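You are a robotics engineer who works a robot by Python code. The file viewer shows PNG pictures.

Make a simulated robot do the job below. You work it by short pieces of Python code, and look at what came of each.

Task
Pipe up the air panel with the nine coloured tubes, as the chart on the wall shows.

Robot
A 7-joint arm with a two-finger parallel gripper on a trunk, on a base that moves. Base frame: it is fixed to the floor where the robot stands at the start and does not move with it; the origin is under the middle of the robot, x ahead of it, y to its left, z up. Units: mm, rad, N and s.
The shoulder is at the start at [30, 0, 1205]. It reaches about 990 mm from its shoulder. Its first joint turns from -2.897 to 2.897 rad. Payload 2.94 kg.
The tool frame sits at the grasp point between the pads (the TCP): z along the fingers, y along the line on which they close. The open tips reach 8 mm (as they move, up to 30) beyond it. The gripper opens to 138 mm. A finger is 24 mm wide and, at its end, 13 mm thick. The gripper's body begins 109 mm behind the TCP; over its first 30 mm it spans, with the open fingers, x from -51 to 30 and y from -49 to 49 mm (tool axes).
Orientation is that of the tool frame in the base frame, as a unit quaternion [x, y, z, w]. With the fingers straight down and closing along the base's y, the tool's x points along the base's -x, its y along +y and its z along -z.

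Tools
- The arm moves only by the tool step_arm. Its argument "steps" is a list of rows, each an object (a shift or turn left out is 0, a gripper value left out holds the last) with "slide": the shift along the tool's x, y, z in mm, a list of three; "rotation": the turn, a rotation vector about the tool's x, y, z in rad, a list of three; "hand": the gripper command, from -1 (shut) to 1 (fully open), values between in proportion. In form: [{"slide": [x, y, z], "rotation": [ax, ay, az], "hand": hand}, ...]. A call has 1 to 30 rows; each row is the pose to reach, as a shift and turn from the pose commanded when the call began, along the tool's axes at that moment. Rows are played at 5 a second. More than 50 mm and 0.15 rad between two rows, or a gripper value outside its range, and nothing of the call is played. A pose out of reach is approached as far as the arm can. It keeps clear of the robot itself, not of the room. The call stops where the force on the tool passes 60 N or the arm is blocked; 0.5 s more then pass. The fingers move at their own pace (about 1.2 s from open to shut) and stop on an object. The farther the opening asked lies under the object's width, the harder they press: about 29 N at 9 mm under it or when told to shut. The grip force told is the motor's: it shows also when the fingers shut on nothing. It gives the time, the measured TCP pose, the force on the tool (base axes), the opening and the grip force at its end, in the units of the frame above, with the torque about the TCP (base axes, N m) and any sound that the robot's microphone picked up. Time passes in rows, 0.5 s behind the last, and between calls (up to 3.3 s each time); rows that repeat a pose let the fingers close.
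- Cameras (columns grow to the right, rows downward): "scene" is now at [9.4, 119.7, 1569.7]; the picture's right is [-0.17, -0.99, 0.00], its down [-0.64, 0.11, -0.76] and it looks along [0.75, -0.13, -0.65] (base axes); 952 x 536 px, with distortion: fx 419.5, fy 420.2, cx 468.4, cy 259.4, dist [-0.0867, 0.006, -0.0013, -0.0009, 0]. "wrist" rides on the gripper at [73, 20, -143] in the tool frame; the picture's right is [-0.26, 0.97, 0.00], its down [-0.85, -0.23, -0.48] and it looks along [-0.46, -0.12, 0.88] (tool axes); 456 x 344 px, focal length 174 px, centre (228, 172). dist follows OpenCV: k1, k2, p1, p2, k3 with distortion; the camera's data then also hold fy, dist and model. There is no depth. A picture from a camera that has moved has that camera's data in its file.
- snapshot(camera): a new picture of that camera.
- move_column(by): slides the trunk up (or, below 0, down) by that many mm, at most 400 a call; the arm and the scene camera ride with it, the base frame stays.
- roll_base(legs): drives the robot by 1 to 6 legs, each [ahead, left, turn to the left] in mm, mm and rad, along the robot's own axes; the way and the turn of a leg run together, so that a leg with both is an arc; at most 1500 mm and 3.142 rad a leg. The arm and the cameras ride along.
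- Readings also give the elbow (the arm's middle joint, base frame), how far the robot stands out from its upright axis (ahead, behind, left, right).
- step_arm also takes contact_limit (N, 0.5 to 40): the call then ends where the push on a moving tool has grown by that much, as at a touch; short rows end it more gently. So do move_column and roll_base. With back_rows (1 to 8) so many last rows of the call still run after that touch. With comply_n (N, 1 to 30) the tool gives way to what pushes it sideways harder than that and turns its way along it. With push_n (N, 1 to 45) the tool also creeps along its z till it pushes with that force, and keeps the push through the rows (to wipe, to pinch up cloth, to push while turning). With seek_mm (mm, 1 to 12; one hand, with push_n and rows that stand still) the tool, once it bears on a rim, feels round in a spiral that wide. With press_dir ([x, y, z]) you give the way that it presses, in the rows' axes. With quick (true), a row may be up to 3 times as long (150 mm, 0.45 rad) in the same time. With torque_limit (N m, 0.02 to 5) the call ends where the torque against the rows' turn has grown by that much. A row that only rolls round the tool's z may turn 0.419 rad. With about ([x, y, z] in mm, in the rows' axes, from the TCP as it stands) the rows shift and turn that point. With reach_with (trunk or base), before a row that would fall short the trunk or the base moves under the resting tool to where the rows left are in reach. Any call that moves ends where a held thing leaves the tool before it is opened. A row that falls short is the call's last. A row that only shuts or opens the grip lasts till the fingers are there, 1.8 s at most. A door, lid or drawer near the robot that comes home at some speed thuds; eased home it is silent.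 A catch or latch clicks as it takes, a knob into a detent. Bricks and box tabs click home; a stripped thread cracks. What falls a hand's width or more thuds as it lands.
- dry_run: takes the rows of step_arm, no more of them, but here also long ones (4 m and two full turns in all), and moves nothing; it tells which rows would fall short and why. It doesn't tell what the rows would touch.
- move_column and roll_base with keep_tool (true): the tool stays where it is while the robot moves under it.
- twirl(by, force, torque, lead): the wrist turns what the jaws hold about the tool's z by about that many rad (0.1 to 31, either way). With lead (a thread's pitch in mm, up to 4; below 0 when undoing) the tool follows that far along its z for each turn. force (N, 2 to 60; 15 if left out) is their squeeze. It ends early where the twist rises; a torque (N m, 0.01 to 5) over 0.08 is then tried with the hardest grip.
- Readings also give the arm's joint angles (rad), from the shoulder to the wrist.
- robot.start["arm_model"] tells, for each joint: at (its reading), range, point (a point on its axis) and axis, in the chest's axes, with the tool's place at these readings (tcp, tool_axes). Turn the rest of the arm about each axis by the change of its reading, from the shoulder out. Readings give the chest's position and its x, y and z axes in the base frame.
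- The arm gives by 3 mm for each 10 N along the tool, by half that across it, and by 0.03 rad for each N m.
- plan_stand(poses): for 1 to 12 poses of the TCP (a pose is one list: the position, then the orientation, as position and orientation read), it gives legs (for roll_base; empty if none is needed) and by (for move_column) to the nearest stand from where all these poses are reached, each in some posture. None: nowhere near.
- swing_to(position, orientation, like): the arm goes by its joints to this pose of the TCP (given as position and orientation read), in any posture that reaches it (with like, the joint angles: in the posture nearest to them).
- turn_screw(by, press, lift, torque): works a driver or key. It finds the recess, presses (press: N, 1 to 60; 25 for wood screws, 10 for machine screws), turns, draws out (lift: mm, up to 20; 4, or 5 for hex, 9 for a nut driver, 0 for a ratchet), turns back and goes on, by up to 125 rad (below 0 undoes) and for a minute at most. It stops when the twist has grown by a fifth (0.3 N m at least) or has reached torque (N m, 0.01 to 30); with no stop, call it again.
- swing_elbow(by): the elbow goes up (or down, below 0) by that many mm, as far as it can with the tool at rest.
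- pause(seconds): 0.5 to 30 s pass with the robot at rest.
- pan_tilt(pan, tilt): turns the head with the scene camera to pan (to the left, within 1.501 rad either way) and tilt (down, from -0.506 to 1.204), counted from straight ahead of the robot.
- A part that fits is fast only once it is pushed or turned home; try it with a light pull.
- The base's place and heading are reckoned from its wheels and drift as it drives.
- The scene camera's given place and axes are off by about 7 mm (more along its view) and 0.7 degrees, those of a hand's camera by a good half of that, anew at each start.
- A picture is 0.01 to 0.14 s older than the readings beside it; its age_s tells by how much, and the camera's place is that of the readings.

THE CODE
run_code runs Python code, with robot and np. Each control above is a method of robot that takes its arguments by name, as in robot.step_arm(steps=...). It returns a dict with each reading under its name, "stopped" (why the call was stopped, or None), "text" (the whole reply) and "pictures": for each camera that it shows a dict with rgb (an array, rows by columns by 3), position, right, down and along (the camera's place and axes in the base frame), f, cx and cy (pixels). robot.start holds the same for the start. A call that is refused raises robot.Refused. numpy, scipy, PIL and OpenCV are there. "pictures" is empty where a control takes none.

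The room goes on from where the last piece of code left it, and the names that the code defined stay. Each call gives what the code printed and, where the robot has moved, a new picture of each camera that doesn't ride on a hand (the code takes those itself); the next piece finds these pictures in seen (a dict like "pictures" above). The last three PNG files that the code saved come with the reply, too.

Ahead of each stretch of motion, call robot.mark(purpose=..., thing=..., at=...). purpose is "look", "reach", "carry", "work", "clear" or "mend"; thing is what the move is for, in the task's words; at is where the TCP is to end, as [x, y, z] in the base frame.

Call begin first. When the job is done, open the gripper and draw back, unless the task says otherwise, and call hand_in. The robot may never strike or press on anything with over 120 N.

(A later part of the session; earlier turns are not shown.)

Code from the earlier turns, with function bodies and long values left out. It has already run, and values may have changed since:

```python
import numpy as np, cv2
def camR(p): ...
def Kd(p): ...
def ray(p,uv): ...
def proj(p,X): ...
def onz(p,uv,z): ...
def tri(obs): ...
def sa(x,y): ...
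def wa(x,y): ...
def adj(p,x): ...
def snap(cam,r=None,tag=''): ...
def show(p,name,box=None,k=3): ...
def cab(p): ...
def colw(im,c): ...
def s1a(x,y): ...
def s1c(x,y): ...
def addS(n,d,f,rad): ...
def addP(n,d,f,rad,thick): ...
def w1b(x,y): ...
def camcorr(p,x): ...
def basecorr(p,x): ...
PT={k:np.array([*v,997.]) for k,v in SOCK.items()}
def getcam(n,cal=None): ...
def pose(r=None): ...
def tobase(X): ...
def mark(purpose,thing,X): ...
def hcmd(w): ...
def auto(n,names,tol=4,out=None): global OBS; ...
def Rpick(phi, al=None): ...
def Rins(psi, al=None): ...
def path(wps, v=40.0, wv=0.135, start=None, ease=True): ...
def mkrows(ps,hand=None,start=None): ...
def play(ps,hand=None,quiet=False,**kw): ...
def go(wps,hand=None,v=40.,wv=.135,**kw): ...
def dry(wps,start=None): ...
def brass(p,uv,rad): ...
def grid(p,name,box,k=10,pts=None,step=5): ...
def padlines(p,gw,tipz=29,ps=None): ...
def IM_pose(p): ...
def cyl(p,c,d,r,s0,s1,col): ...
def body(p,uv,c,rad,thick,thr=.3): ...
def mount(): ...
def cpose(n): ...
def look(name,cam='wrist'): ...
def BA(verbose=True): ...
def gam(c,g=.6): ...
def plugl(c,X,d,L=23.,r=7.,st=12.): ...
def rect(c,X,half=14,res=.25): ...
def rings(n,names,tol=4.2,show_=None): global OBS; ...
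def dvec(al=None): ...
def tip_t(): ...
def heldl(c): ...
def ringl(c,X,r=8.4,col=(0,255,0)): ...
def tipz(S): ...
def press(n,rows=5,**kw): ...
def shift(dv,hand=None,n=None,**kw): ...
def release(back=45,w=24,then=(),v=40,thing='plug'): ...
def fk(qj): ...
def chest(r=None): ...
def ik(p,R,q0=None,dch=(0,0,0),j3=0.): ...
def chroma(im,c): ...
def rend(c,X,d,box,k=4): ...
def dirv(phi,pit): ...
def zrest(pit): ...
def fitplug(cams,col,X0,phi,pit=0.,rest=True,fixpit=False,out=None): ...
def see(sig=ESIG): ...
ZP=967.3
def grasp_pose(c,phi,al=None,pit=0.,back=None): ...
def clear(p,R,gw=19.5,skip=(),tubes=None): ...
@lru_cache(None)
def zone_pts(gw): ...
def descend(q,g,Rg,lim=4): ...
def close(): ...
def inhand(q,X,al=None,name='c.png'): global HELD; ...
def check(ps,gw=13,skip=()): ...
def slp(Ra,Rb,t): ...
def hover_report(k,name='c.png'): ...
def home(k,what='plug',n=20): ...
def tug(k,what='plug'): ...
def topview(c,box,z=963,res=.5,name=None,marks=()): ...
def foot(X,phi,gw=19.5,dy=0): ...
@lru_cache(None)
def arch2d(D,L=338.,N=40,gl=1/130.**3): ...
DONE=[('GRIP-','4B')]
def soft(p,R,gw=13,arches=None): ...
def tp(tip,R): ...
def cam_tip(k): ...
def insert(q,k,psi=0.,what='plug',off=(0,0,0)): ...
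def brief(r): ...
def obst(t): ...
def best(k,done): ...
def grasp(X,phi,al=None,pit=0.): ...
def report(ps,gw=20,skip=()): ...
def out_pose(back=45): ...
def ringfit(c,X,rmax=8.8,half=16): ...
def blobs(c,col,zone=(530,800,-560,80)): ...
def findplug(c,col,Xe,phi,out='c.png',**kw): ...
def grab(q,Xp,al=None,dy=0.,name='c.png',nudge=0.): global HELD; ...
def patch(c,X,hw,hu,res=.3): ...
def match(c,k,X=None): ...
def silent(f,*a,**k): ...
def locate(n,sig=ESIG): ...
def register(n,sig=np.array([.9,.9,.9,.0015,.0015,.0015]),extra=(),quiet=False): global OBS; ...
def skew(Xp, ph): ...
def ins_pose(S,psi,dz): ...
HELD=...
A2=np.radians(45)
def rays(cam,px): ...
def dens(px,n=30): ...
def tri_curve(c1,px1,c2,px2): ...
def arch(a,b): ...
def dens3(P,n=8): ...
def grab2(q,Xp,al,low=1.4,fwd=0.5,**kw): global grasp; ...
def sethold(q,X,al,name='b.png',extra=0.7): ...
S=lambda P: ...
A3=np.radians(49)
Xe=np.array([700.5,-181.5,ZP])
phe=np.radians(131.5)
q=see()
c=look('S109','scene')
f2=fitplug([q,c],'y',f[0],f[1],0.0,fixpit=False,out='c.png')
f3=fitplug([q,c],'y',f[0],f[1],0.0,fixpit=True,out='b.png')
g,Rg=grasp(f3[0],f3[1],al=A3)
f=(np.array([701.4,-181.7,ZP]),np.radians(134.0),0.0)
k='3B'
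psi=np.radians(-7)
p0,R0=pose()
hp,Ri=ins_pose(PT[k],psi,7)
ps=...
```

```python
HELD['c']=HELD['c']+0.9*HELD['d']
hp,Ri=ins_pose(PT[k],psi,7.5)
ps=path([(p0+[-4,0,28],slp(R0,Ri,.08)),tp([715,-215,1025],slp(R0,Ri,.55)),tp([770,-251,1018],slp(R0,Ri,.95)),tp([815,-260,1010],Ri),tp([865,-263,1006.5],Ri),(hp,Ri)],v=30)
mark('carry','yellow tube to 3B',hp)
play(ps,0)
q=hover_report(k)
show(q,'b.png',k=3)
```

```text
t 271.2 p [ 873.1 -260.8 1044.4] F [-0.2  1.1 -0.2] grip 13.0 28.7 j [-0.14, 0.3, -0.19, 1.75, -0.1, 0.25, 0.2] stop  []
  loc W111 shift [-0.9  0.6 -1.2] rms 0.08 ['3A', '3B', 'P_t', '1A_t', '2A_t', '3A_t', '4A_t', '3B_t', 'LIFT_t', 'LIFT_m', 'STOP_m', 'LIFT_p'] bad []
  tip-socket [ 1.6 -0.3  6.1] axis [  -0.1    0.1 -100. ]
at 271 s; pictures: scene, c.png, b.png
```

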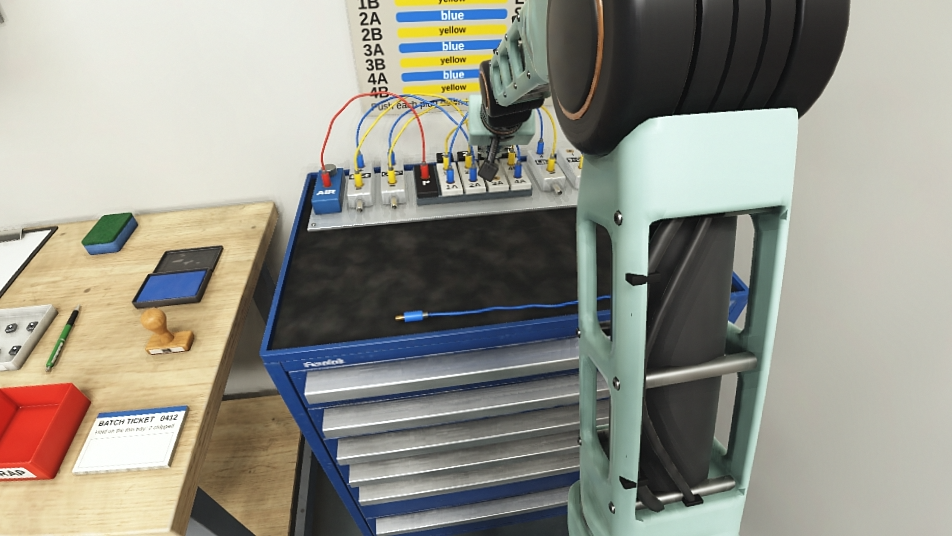

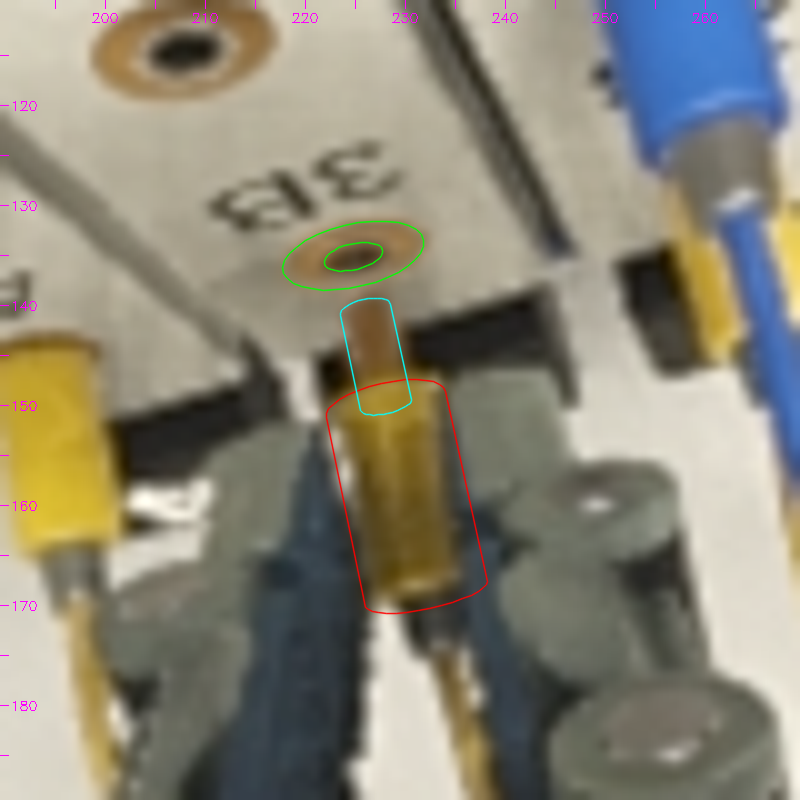

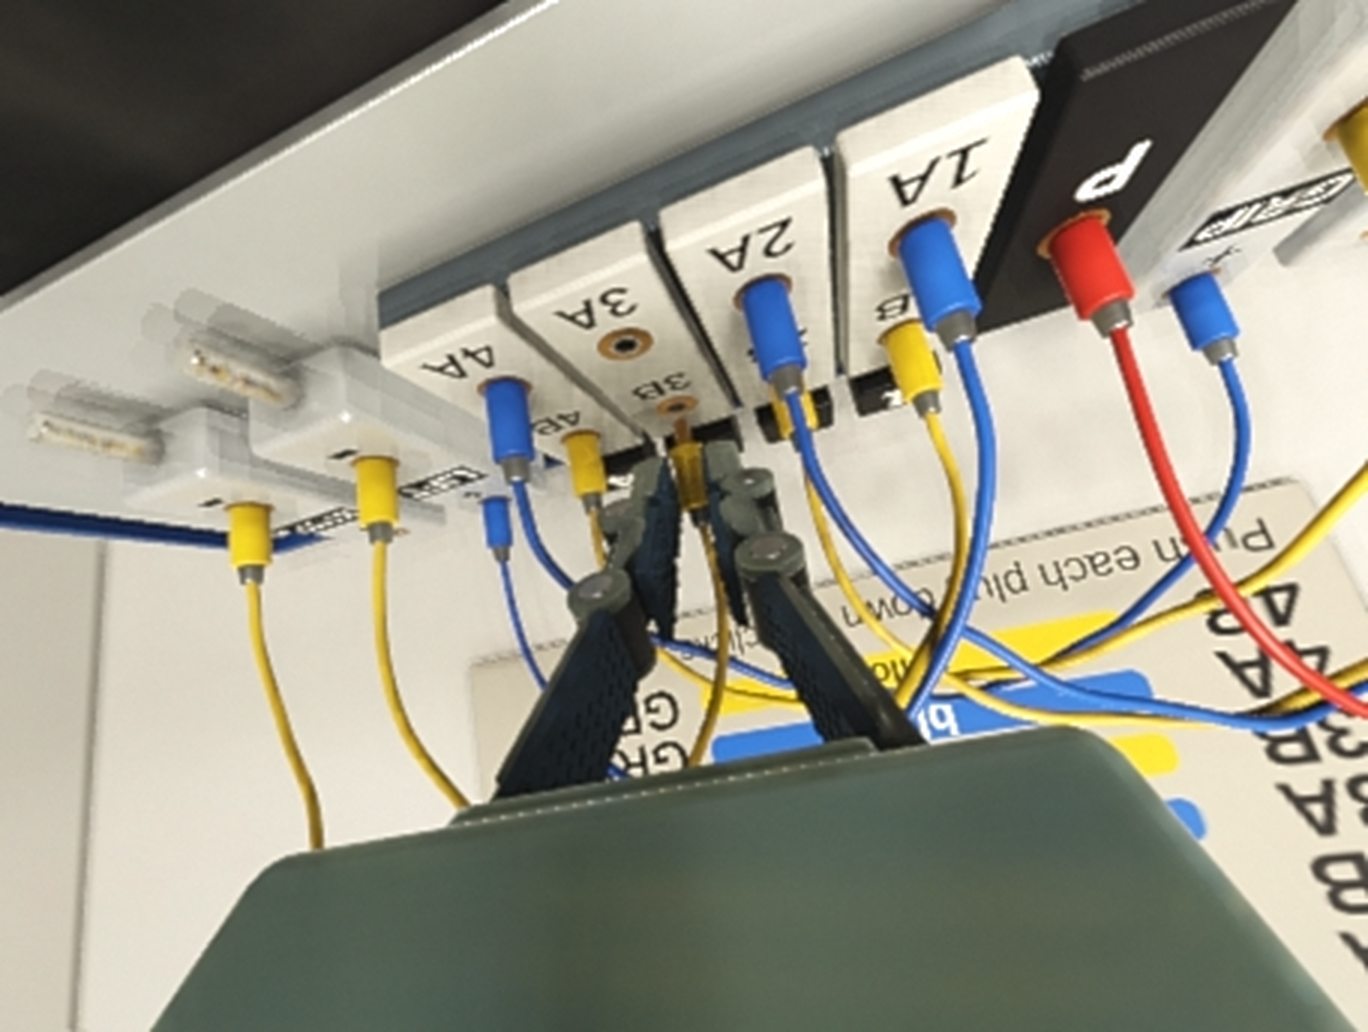

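```python
r=insert(q,k,psi,'yellow plug',off=(0.5,0,0))
q=see(); show(q,'b.png',box=(150,90,310,210),k=7)
```

```text
t 272.8 p [ 870.8 -261.1 1032.9] F [ 0.7 -0.1 -0.1] grip 13.0 29.4 j [-0.15, 0.3, -0.2, 1.77, -0.11, 0.22, 0.21] stop stopped in row 5: the force on the tool changed by as much as was aske []
  loc W112 shift [ 0.2 -1.5 -0.5] rms 0.07 ['3A', 'P_t', '1A_t', '2A_t', '3A_t', '4A_t', '3B_t', 'LIFT_t', 'LIFT_m', 'STOP_m', 'LIFT_p'] bad ['3B']
  cam tip [-0.1  0.1 -4.9]  reading [-2.   0.9 -4.8]
t 274.6 p [ 871.7 -259.7 1026.3] F [-3.6  0.4 18.6] grip 13.0 28.7 j [-0.17, 0.31, -0.23, 1.8, -0.13, 0.16, 0.23] stop  ['mean force: [-1.79, 0.06, 12.78]', 'heard: snap']
  tip [  0.1   2.  -10.7]
t 275.3 p [ 872.3 -262.  1027.4] F [-1.6  1.  -3.9] grip 13.0 28.3 j [-0.15, 0.31, -0.2, 1.77, -0.11, 0.23, 0.21] stop  []
  tip [ -1.   -0.2 -10.6] Fz -3.9
HOLDS
  loc W113 shift [ 0.5 -0.5  0.3] rms 0.1 ['3A', 'P_t', '1A_t', '2A_t', '3A_t', '4A_t', '3B_t', 'LIFT_t', 'LIFT_m', 'STOP_m', 'LIFT_p'] bad []
at 275 s; pictures: scene, b.png
```

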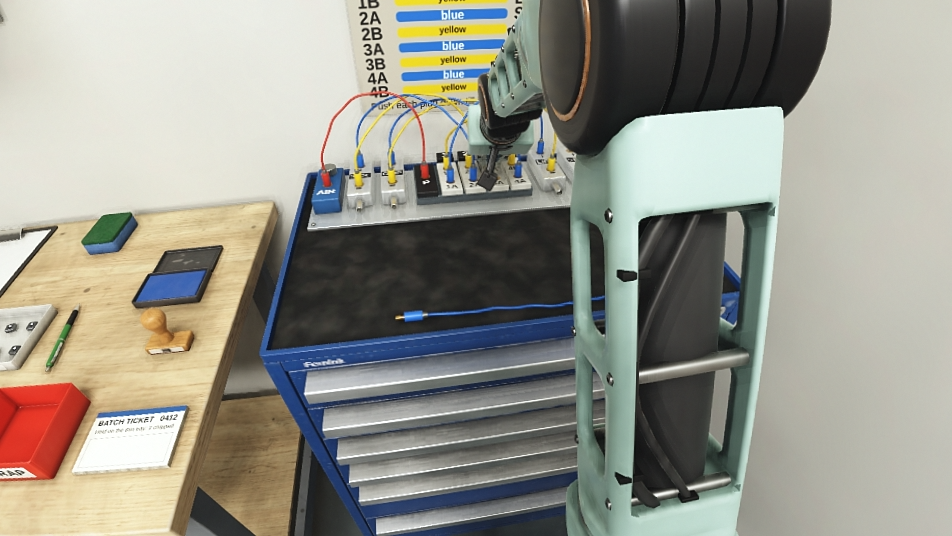

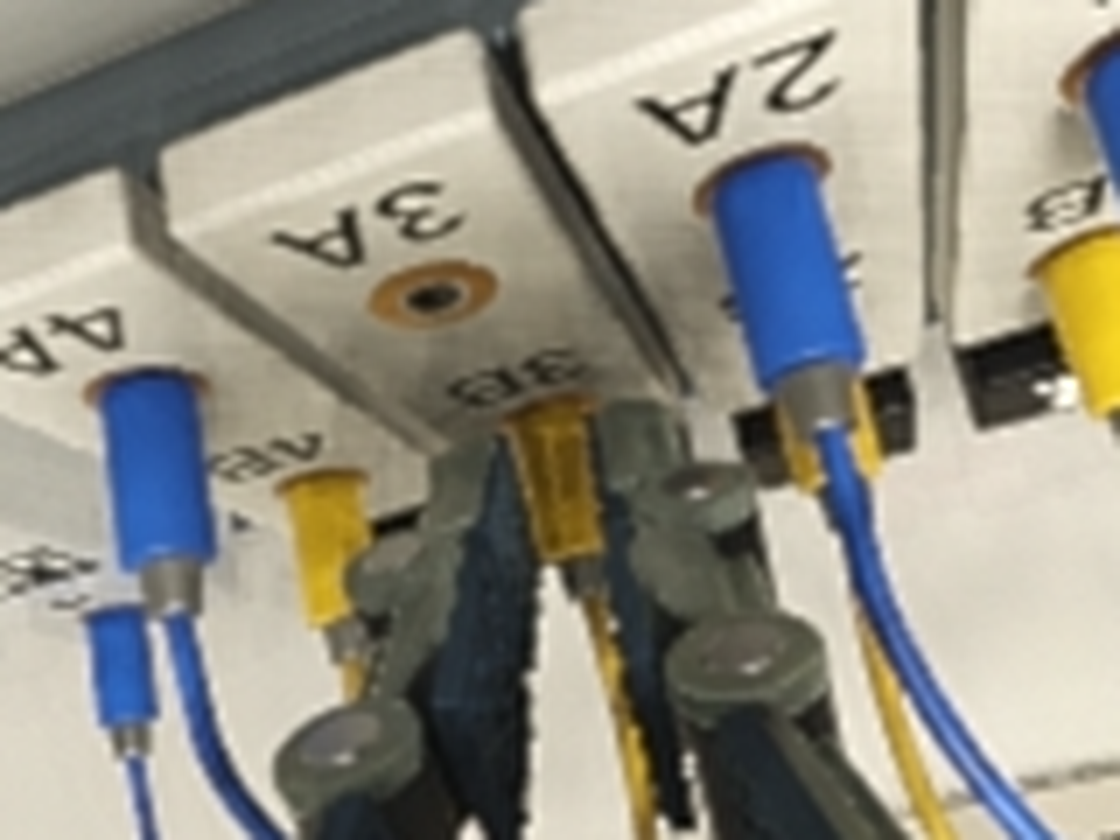

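```python
DONE.append(('3B','STOP-'))
q=hover_report('3B')
c=look('S113','scene')
w109=getcam('W109')
fa=fitplug([c],'b',np.array([556,-92,ZP]),np.radians(88),0.0,fixpit=True,out='a.png')
Xn=np.array([557,-92.5,ZP]); ph=np.radians(88.5)
g,Rg=grasp(Xn,ph,al=A2)
p,R=pose()
ps=path([(p+[-55,4,20],R),(np.array([745,-245,1075.]),slp(R,Rg,.12)),(np.array([630,-175,1075.]),slp(R,Rg,.7)),(g+[4,-3,42],Rg),(g+[0,0,21],Rg)],v=42)
for a,b in ps: print(np.round(a), np.round(b[:,2],2),{a:round(b) for a,b in soft(a,b,21).items() if b<15})
report(ps+[(g,Rg)])
print(robot.dry_run(steps=mkrows(ps[:30]))['text'])
print(ik(g,Rg))
```

```text
loc W114 shift [ 0.5 -0.5  0.3] rms 0.1 ['3A', 'P_t', '1A_t', '2A_t', '3A_t', '4A_t', '3B_t', 'LIFT_t', 'LIFT_m', 'STOP_m', 'LIFT_p'] bad []
  tip-socket [ -0.4   0.2 -10.8] axis [  -1.3   -0.2 -100. ]
plug b [554.4 -92.9 967.3] phi 87.2 pitch 0.0 cost 65.6
[ 851. -261. 1035.] [ 0.7 -0.1 -0.7] {'4A/GRIP+': 6, '2A/SHOE+': 3}
[ 813. -257. 1049.] [ 0.7 -0.1 -0.7] {'2A/SHOE+': 14}
[ 770. -251. 1067.] [ 0.7 -0.1 -0.7] {}
[ 741. -244. 1075.] [ 0.6 -0.1 -0.8] {}
[ 722. -237. 1075.] [ 0.6 -0.  -0.8] {}
[ 707. -230. 1075.] [ 0.5 -0.  -0.9] {}
[ 694. -223. 1075.] [ 0.4  0.  -0.9] {}
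[ 683. -216. 1075.] [ 0.4  0.1 -0.9] {}
[ 673. -208. 1075.] [ 0.3  0.1 -0.9] {}
[ 663. -201. 1075.] [ 0.2  0.2 -0.9] {}
[ 653. -193. 1075.] [ 0.2  0.3 -0.9] {}
[ 642. -184. 1075.] [ 0.1  0.3 -0.9] {}
[ 629. -174. 1075.] [ 0.1  0.4 -0.9] {}
[ 614. -162. 1073.] [ 0.1  0.5 -0.9] {}
[ 598. -148. 1066.] [ 0.1  0.5 -0.8] {}
[ 582. -133. 1056.] [ 0.   0.6 -0.8] {}
[ 568. -121. 1042.] [ 0.   0.7 -0.8] {}
[ 559. -114. 1027.] [ 0.   0.7 -0.7] {}
[ 556. -112. 1010.] [ 0.   0.7 -0.7] {}
  clear {'tip': (10.5, '2A'), 'finger': (1.7, '2A'), 'body': (65.9, 'top'), 'cam': (81.9, 'top'), 'wrist': (114.7, 'top')}
  soft [3, 15, 44, 72, 90, 105, 119, 130, 141, 150, 153, 155, 160, 170, 184, 199, 213, 223, 227, 227]
every row is in reach
([0.21, 0.06, -0.0, 2.18, 0.83, 1.22, 0.96], 0.0)
at 275 s; pictures: scene, c.png, a.png
```

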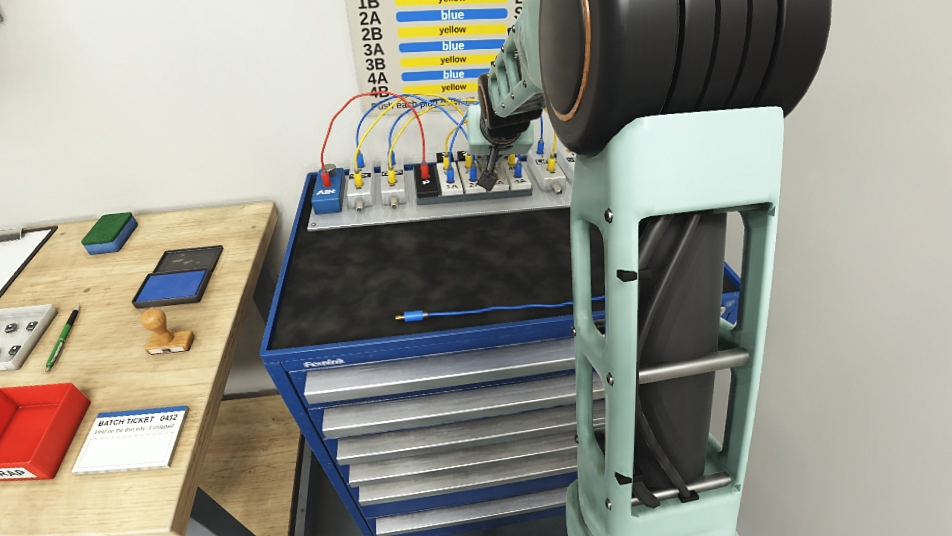

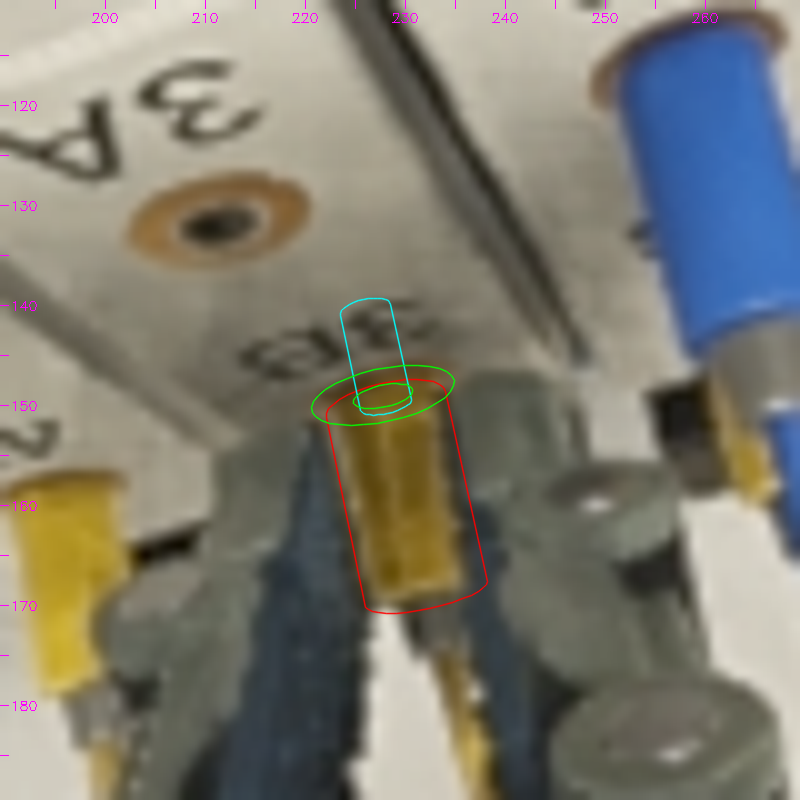

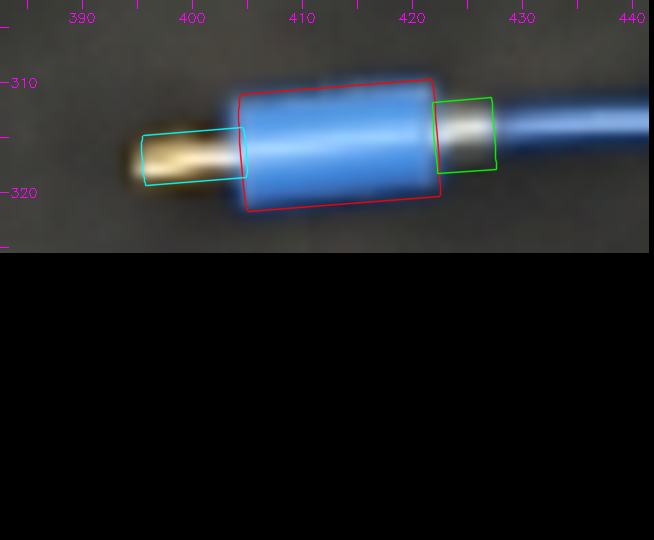

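```python
w94=getcam('W94'); w101=getcam('W101'); w109=getcam('W109')
grid(gam(w94,0.7),'a.png',(330,70,420,130),12)
grid(gam(w109,0.7),'b.png',(120,30,210,110),11)
grid(gam(c,0.7),'c.png',(390,300,470,360),12)
print(w94['position'],w109['position'],c['position'])
```

```text
[ 676.5 -322.3 1175.9] [ 752.2 -211.8 1178.7] [ 175.8 -104.9 1386.1]
at 275 s; pictures: a.png, b.png, c.png
```

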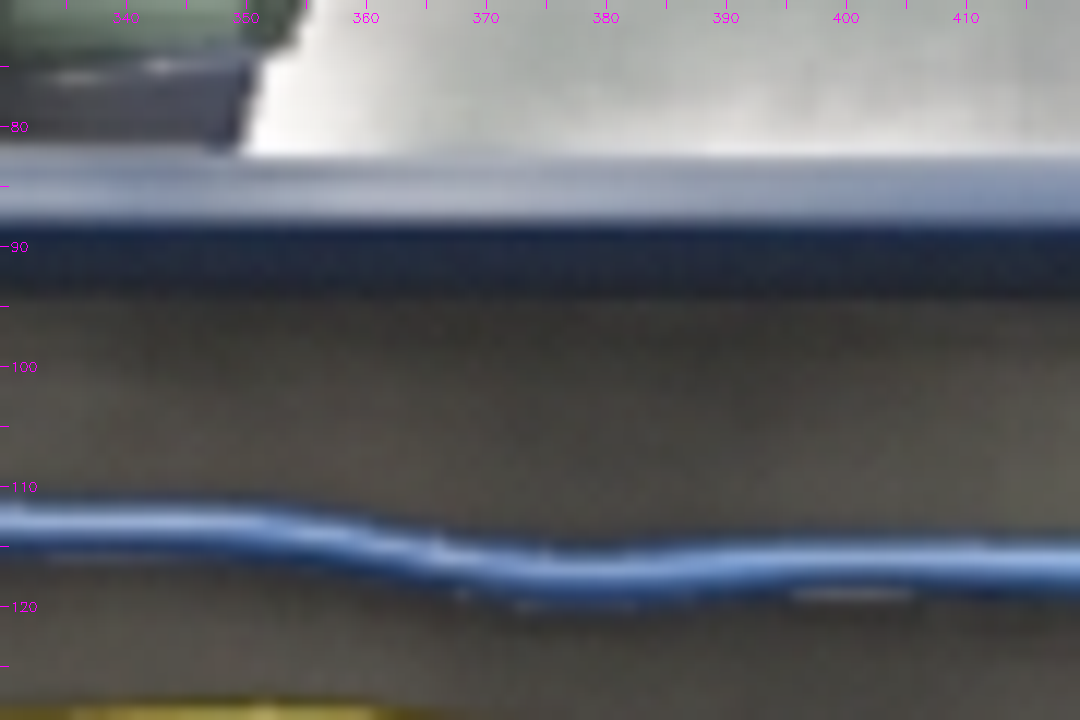

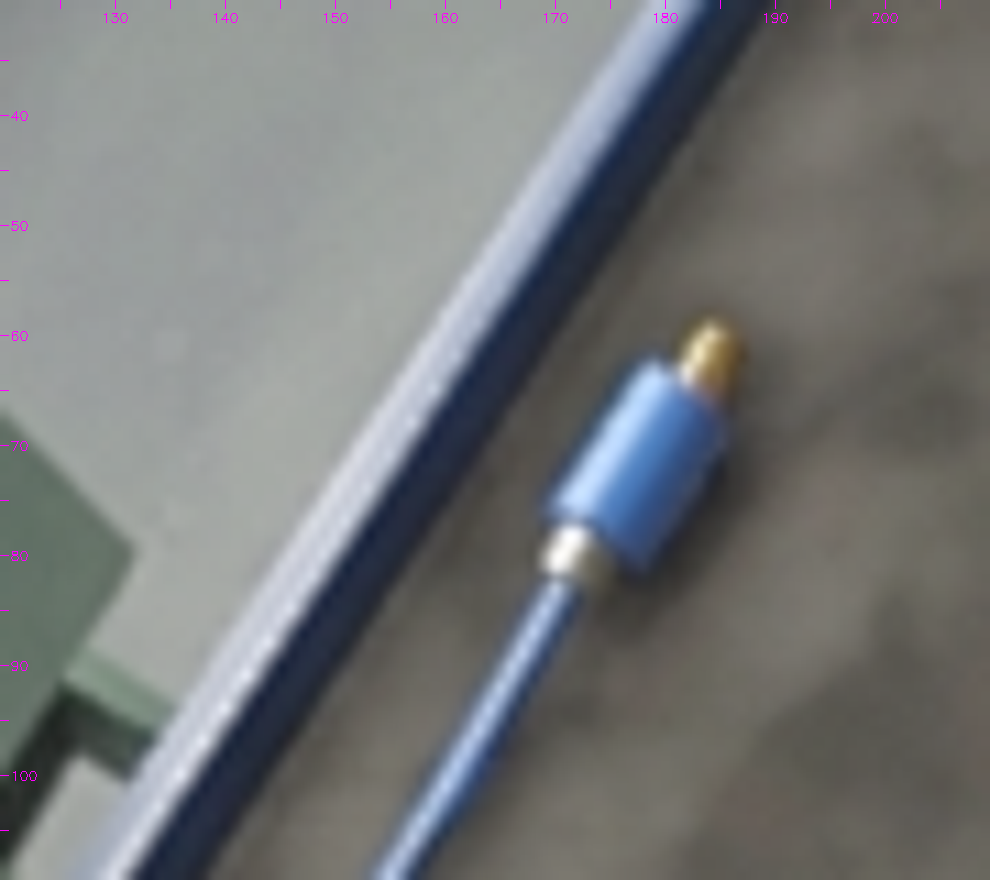

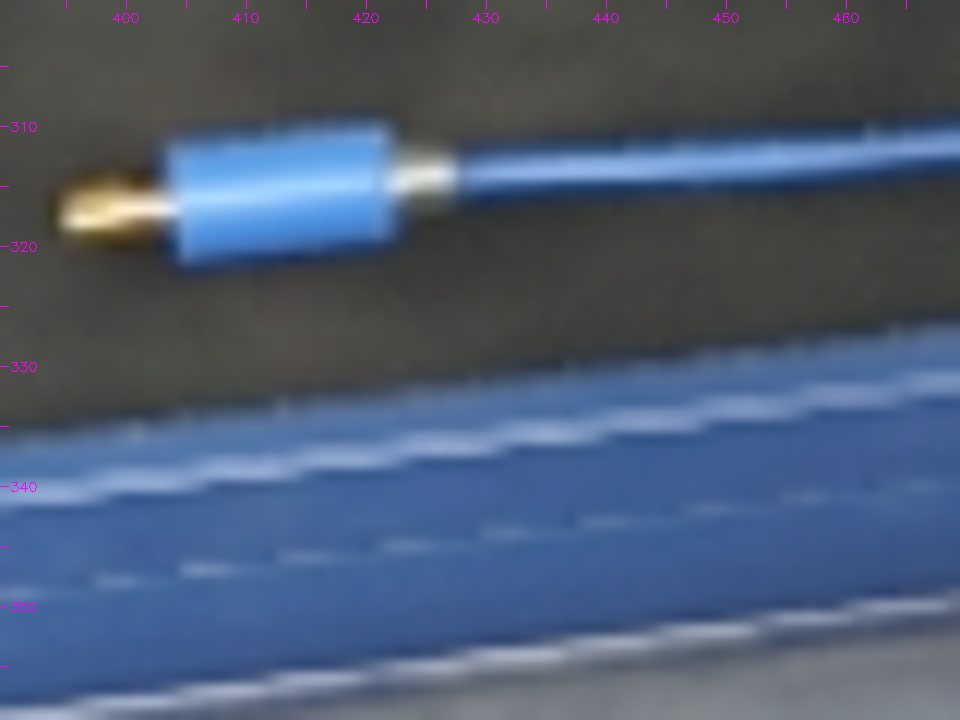

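```python
print('base',onz(w94,np.array([[380,94.]]),960.3), onz(w109,np.array([[162,70.]]),960.3))
for z in (968,972,976,980):
    print(z,onz(w94,np.array([[380,88.]]),z),onz(w109,np.array([[158,69.]]),z),onz(c,np.array([[420,332.5]]),z))
```

```text
base [ 523.2 -195.3  960.3] [521.8 -95.6 960.3]
968 [ 520.8 -199.7  968. ] [ 522.6 -100.7  968. ] [524.  -99.4 968. ]
972 [ 523.8 -202.   972. ] [ 526.9 -102.8  972. ] [520.7 -99.4 972. ]
976 [ 526.8 -204.4  976. ] [ 531.3 -104.9  976. ] [517.3 -99.5 976. ]
980 [ 529.8 -206.8  980. ] [ 535.6 -107.   980. ] [514.  -99.5 980. ]
at 275 s; pictures: none, as the robot has not moved
```

```python
Xn=np.array([556,-93,ZP]); ph=np.radians(88.0)
g,Rg=grasp(Xn,ph,al=A2)
p,R=pose()
ps=path([(p+[-26,1,17],R),(p+[-62,3,34],R),(np.array([745,-245,1078.]),slp(R,Rg,.12)),(np.array([630,-175,1075.]),slp(R,Rg,.7)),(g+[4,-3,42],Rg),(g+[0,0,21],Rg)],v=42)
report([(p,R)]+ps,gw=19)
release(thing='yellow plug in 3B',w=19)
mark('reach','blue tube',g)
play(ps,19)
q=see(); show(q,'b.png',k=3)
f=fitplug([q],'b',Xn,ph,0.0,fixpit=True,out='c.png'); print(f, np.degrees(f[1]))
```

```text
clear {'tip': (2.3, '3B'), 'finger': (5.5, '2A'), 'body': (82.6, '2A'), 'cam': (74.2, 'top'), 'wrist': (135.7, 'top')}
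  soft [3, 4, 17, 45, 73, 91, 107, 121, 133, 144, 153, 154, 158, 167, 181, 198, 214, 225, 229]
t 280.3 p [ 556.4 -113.5 1011.2] F [0.  0.3 0.3] grip 18.7 0.0 j [-0.13, 0.03, -0.35, 2.15, 0.83, 1.28, 1.0] stop  []
  loc W115 shift [0. 0. 0.] rms None [] bad []
plug b [554.9 -94.  967.3] phi 89.5 pitch 0.0 cost 116.3
(array([554.9, -94. , 967.3]), np.float64(1.5623730773783446), 0.0) 89.51738335864555
at 280 s; pictures: scene, b.png, c.png
```

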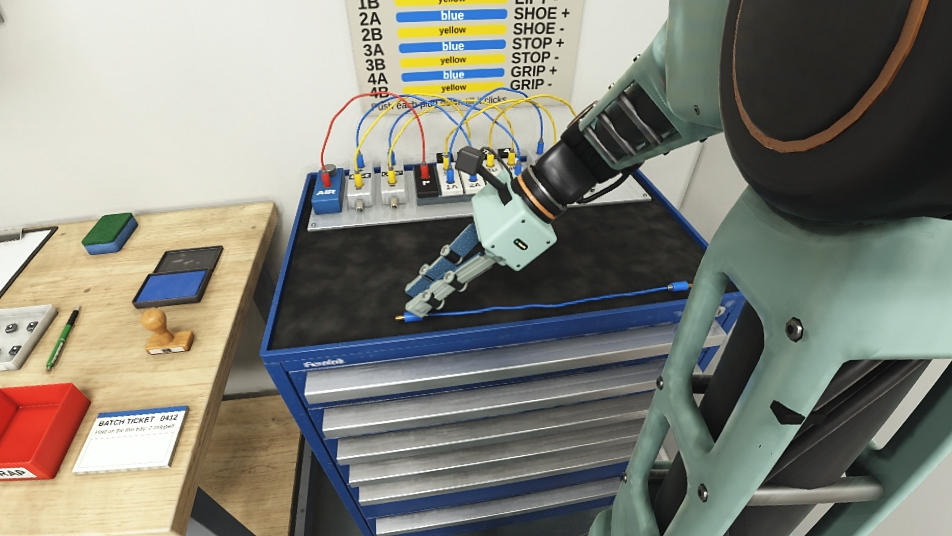

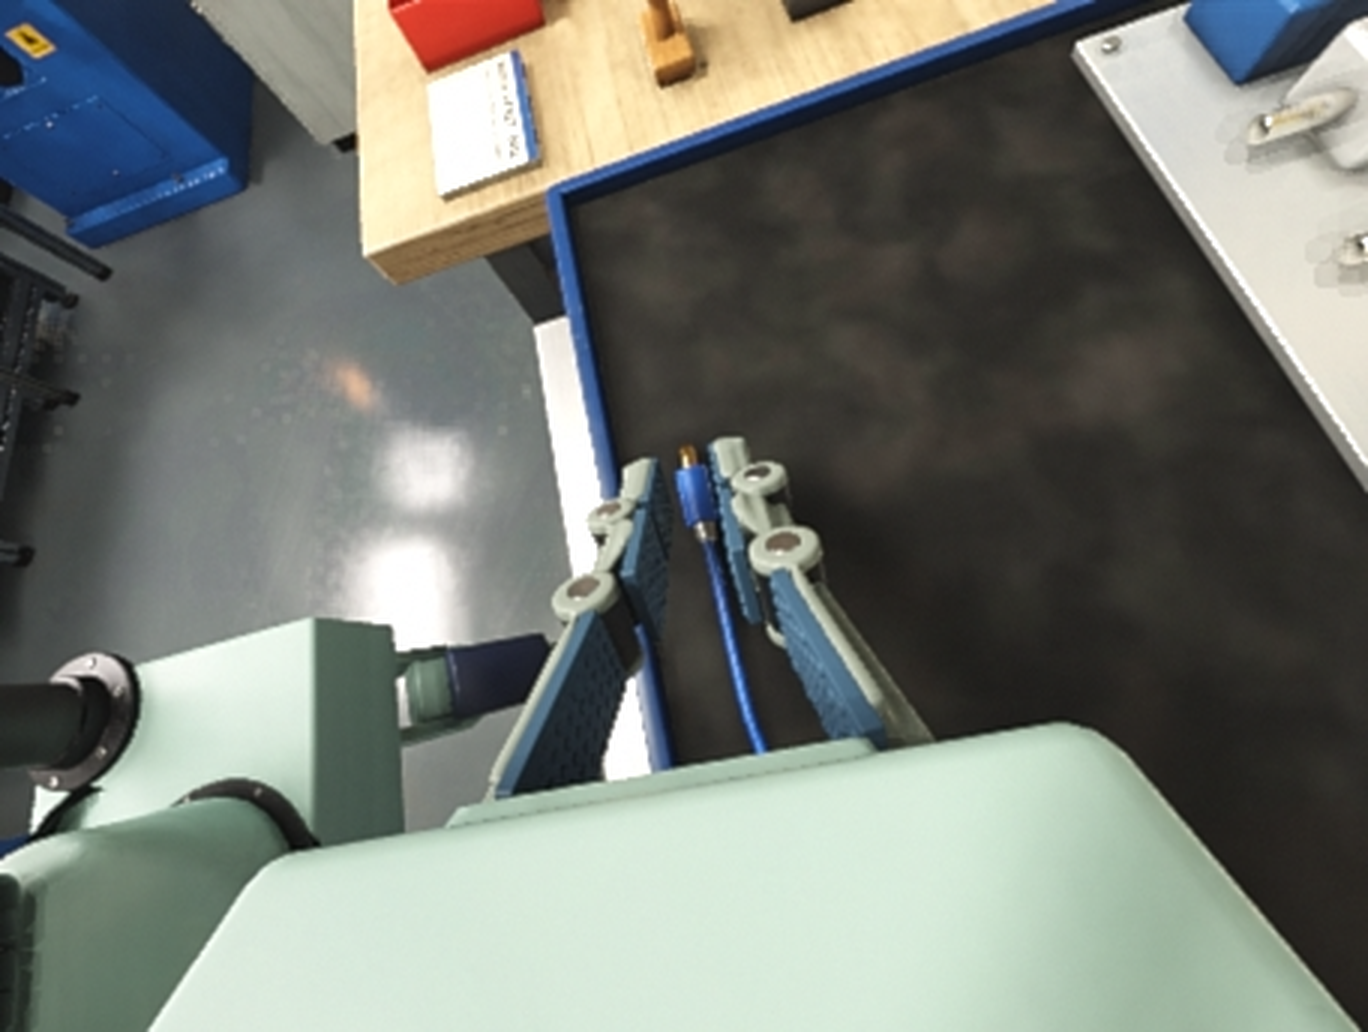

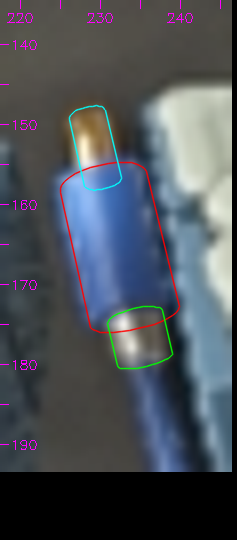

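```python
f=(np.array([554.7,-94.0,ZP]),np.radians(89.3),0.0)
r=grab2(q,f,A2,low=0.6,fwd=0.7,name='b.png')
print(HELD)
k='3A'; psi=np.radians(-5)
p0,R0=pose()
for pd in (-15,-8,0,8):
    for dz in (8,-11.5):
        hp_,Ri_=ins_pose(PT[k],np.radians(pd),dz)
        print(pd,dz,{a:round(b) for a,b in soft(hp_,Ri_).items() if b<30}, ik(hp_,Ri_)); check([(hp_,Ri_)])
hp,Ri=ins_pose(PT[k],psi,8)
ps=path([(p0+[4,-2,32],slp(R0,Ri,.05)),tp([660,-150,1035],slp(R0,Ri,.52)),tp([760,-232,1025],slp(R0,Ri,.93)),tp([815,-259,1012],Ri),(hp,Ri)],v=33)
for a,b in ps: print(np.round(a), np.round(a+b@tip_t()), np.round(b[:,2],2))
report(ps)
print(robot.dry_run(steps=mkrows(ps[:30]))['text'])
```

```text
t 282.1 p [ 555.  -112.4  989.8] F [0.  0.1 0.4] grip 18.7 0.2 j [-0.12, 0.07, -0.35, 2.17, 0.84, 1.25, 0.94] stop stopped in row 4: the force on the tool changed by as much as was aske []
  off [0.5 0.  2. ]
t 282.9 p [ 555.  -112.4  989.8] F [-1.6  0.6 -0.1] grip 12.8 28.9 j [-0.12, 0.07, -0.35, 2.17, 0.84, 1.25, 0.94] stop  ['mean force: [0.1, -0.12, 0.04]']
  loc W116 shift [0. 0. 0.] rms None [] bad []
  in hand d,h,y 18.3 -20.8 -1.6
  h used -22.6
GRIPPED
{'c': array([-2.6,  0. , 29.4]), 'd': array([0.7, 0. , 0.7])}
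-15 8 {'4A/GRIP+': 19, '2A/SHOE+': 13} ([-0.05, 0.2, -0.0, 1.83, -0.57, 0.41, 0.76], 0.0)
  clear {'tip': (14.5, '2A'), 'finger': (22.0, '2A'), 'body': (123.7, '1A'), 'cam': (102.3, 'top'), 'wrist': (171.6, 'top')}
-15 -11.5 {'4A/GRIP+': 22, '2A/SHOE+': 10} ([-0.05, 0.22, -0.0, 1.86, -0.65, 0.37, 0.84], 0.0)
  clear {'tip': (2.6, 'valves'), 'finger': (10.9, '2A'), 'body': (110.5, '1A'), 'cam': (82.8, 'top'), 'wrist': (152.1, 'top')}
-8 8 {'4A/GRIP+': 19, '2A/SHOE+': 16} ([0.01, 0.18, -0.0, 1.85, -0.28, 0.34, 0.36], 0.0)
  clear {'tip': (15.7, '2A'), 'finger': (25.7, '2A'), 'body': (130.9, '2A'), 'cam': (102.3, 'top'), 'wrist': (171.6, 'top')}
-8 -11.5 {'4A/GRIP+': 21, '2A/SHOE+': 13} ([0.01, 0.2, -0.0, 1.88, -0.33, 0.29, 0.41], 0.0)
  clear {'tip': (2.6, 'valves'), 'finger': (14.3, '2A'), 'body': (114.7, 'top'), 'cam': (82.8, 'top'), 'wrist': (152.1, 'top')}
0 8 {'4A/GRIP+': 15, '2A/SHOE+': 20} ([0.08, 0.18, 0.0, 1.85, 0.17, 0.33, -0.22], 0.0)
  clear {'tip': (17.0, '2A'), 'finger': (29.7, '4A'), 'body': (134.2, 'top'), 'cam': (102.3, 'top'), 'wrist': (171.6, 'top')}
0 -11.5 {'4A/GRIP+': 17, '2A/SHOE+': 17} ([0.08, 0.2, 0.0, 1.89, 0.2, 0.28, -0.25], 0.0)
  clear {'tip': (2.6, 'valves'), 'finger': (17.6, '2A'), 'body': (114.7, 'top'), 'cam': (82.8, 'top'), 'wrist': (152.1, 'top')}
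8 8 {'4A/GRIP+': 11, '2A/SHOE+': 20} ([0.15, 0.19, 0.0, 1.84, 0.54, 0.4, -0.71], 0.0)
  clear {'tip': (15.7, '4A'), 'finger': (25.7, '4A'), 'body': (130.8, '4A'), 'cam': (102.3, 'top'), 'wrist': (171.6, 'top')}
8 -11.5 {'4A/GRIP+': 13, '2A/SHOE+': 22} ([0.15, 0.21, 0.0, 1.87, 0.61, 0.36, -0.78], 0.0)
  clear {'tip': (2.6, 'valves'), 'finger': (14.3, '4A'), 'body': (114.7, 'top'), 'cam': (82.8, 'top'), 'wrist': (152.1, 'top')}
[ 557. -113. 1011.] [557. -72. 987.] [ 0.   0.7 -0.7]
[ 563. -117. 1031.] [ 562.  -77. 1003.] [ 0.   0.6 -0.8]
[ 574. -122. 1044.] [ 572.  -85. 1013.] [ 0.   0.6 -0.8]
[ 587. -129. 1056.] [ 585.  -95. 1022.] [ 0.1  0.5 -0.9]
[ 603. -137. 1065.] [ 601. -106. 1028.] [ 0.1  0.4 -0.9]
[ 620. -147. 1072.] [ 618. -119. 1033.] [ 0.1  0.3 -0.9]
[ 637. -156. 1077.] [ 636. -132. 1035.] [ 0.2  0.3 -0.9]
[ 652. -166. 1079.] [ 654. -145. 1035.] [ 0.2  0.2 -0.9]
[ 666. -175. 1079.] [ 669. -158. 1034.] [ 0.3  0.2 -0.9]
[ 678. -184. 1078.] [ 684. -170. 1033.] [ 0.3  0.1 -0.9]
[ 690. -194. 1077.] [ 698. -184. 1031.] [ 0.4  0.1 -0.9]
[ 702. -204. 1076.] [ 713. -197. 1029.] [ 0.5  0.  -0.9]
[ 715. -215. 1073.] [ 729. -211. 1028.] [ 0.6 -0.  -0.8]
[ 732. -226. 1071.] [ 749. -225. 1026.] [ 0.6 -0.  -0.8]
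[ 753. -240. 1066.] [ 773. -240. 1023.] [ 0.7 -0.1 -0.8]
[ 785. -255. 1057.] [ 807. -256. 1014.] [ 0.7 -0.1 -0.7]
[ 810. -261. 1049.] [ 833. -263. 1007.] [ 0.7 -0.1 -0.7]
[ 823. -262. 1046.] [ 846. -264. 1003.] [ 0.7 -0.1 -0.7]
  clear {'tip': (12.7, '2A'), 'finger': (26.0, '2A'), 'body': (91.5, 'top'), 'cam': (102.3, 'top'), 'wrist': (141.3, 'top')}
  soft [223, 214, 207, 200, 191, 183, 175, 164, 149, 136, 123, 111, 99, 82, 60, 32, 17, 15]
every row is in reach
at 283 s; pictures: scene, b.png
```

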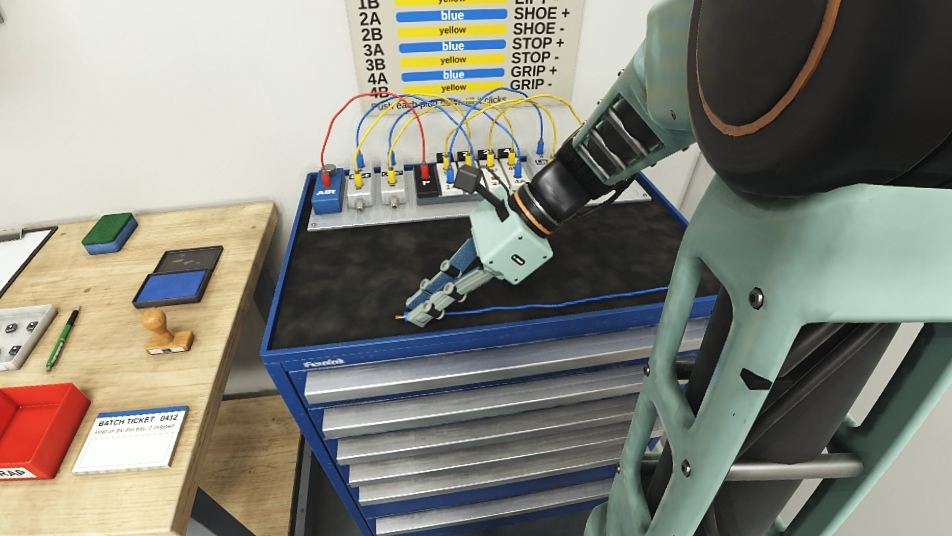

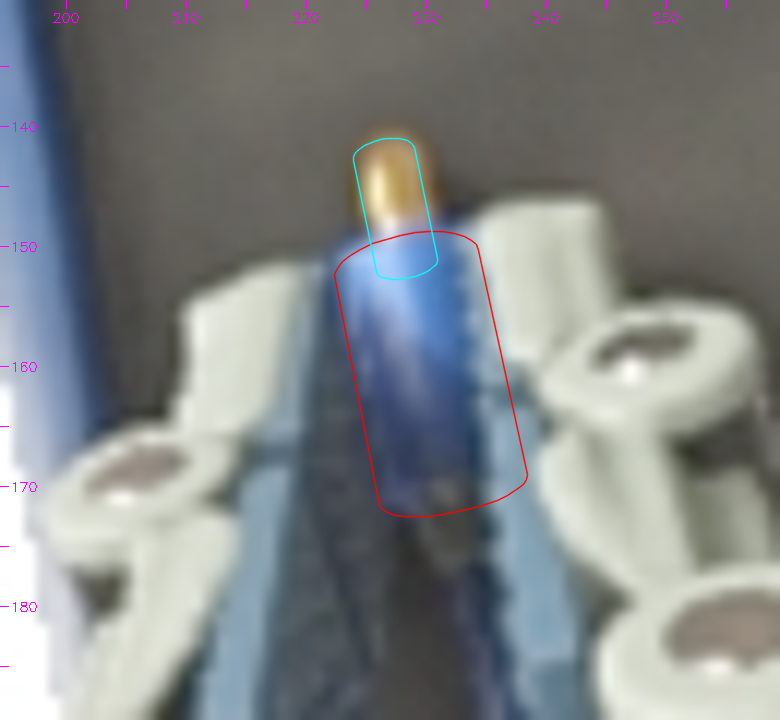

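```python
HELD['c']=HELD['c']+0.5*HELD['d']
psi=np.radians(-3)
hp,Ri=ins_pose(PT[k],psi,8)
ps=path([(p0+[4,-2,32],slp(R0,Ri,.05)),tp([660,-152,1035],slp(R0,Ri,.52)),tp([760,-236,1025],slp(R0,Ri,.93)),tp([815,-261,1012],Ri),(hp,Ri)],v=33)
mark('carry','blue tube to 3A',hp)
play(ps,0)
q=hover_report(k)
show(q,'b.png',k=3)
```

```text
t 286.8 p [ 823.4 -261.7 1043.5] F [ 0.7 -0.7 -0.7] grip 12.8 29.3 j [-0.14, 0.19, -0.22, 1.85, 0.14, 0.33, -0.12] stop  []
  loc W117 shift [ 0.7 -0.7  1.5] rms 0.08 ['3A', 'GRIP_m', 'P_t', '1A_t', '2A_t', '3A_t', '4A_t', 'LIFT_t', 'LIFT_m'] bad []
  tip-socket [1.2 1.3 4.8] axis [  -0.7   -0.2 -100. ]
at 287 s; pictures: scene, c.png, b.png
```

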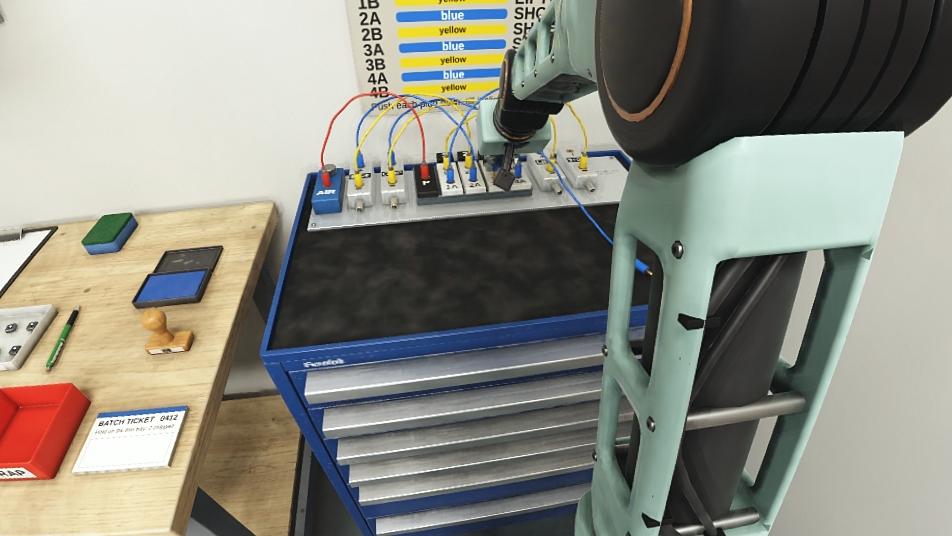

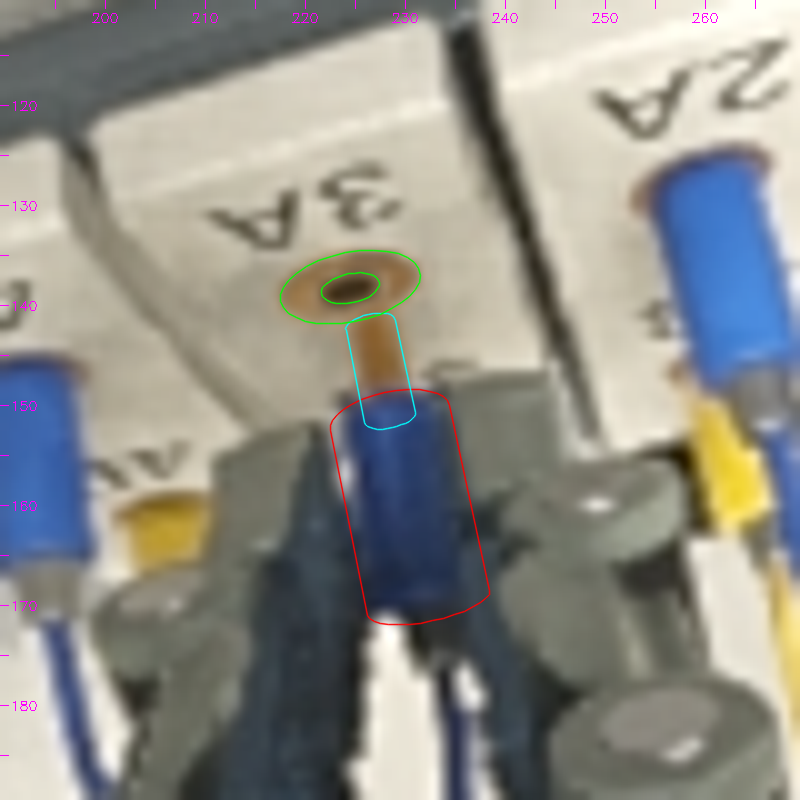

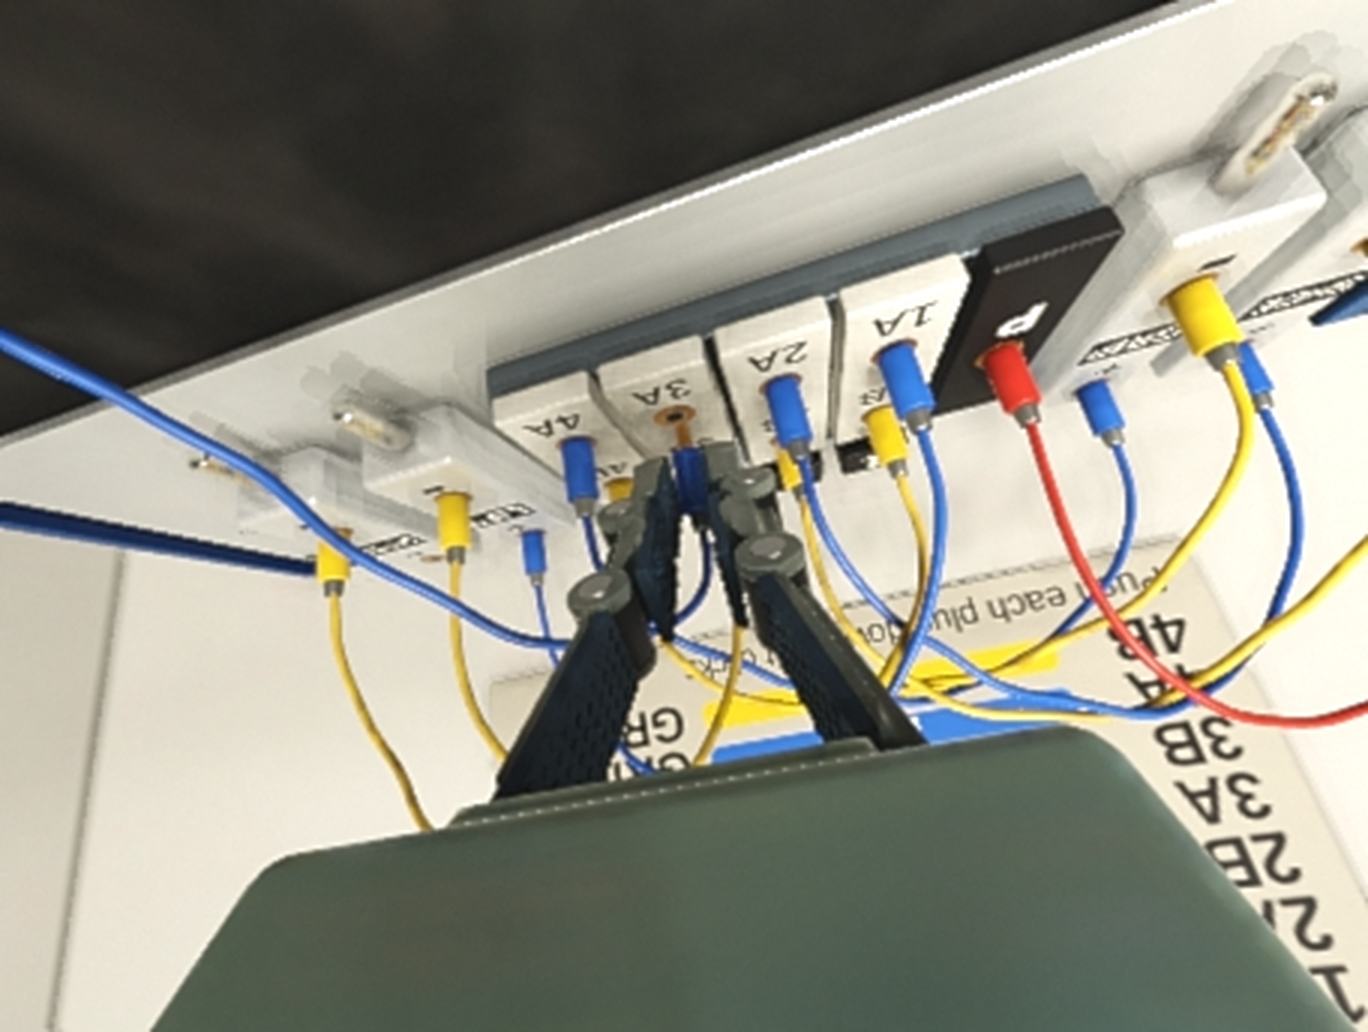

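```python
r=insert(q,k,psi,'blue plug',off=(0.5,0.1,0))
q=see(); show(q,'b.png',box=(150,90,310,210),k=7)
```

```text
t 288.1 p [ 823.8 -262.5 1033.7] F [-1.7  0.5  4.5] grip 12.8 29.0 j [-0.12, 0.19, -0.2, 1.89, 0.16, 0.28, -0.14] stop  []
  loc W118 shift [ 0.5  0.1 -0.5] rms 0.13 ['3A', 'GRIP_t', 'GRIP_m', 'P_t', '1A_t', '2A_t', '3A_t', '4A_t', 'LIFT_t', 'LIFT_m', 'LIFT_p'] bad []
  cam tip [ 0.6 -0.3 -4.9]  reading [ 1.1  0.4 -4.3]
t 289.9 p [ 822.8 -263.4 1027. ] F [-2.6  0.4 18.7] grip 12.8 28.8 j [-0.1, 0.2, -0.18, 1.92, 0.18, 0.21, -0.17] stop  ['mean force: [-2.12, -0.59, 13.43]', 'heard: snap']
  tip [  1.2  -0.5 -10.3]
t 290.6 p [ 823.9 -262.  1026.6] F [-1.5  0.1 -6. ] grip 12.8 28.5 j [-0.12, 0.2, -0.2, 1.88, 0.16, 0.28, -0.14] stop  []
  tip [  0.5   0.9 -11.7] Fz -6.0
HOLDS
  loc W119 shift [ 0.1 -0.1 -0.6] rms 0.12 ['GRIP_t', 'GRIP_m', 'P_t', '1A_t', '2A_t', '3A_t', '4A_t', 'LIFT_t', 'LIFT_m', 'LIFT_p'] bad []
at 291 s; pictures: scene, b.png
```

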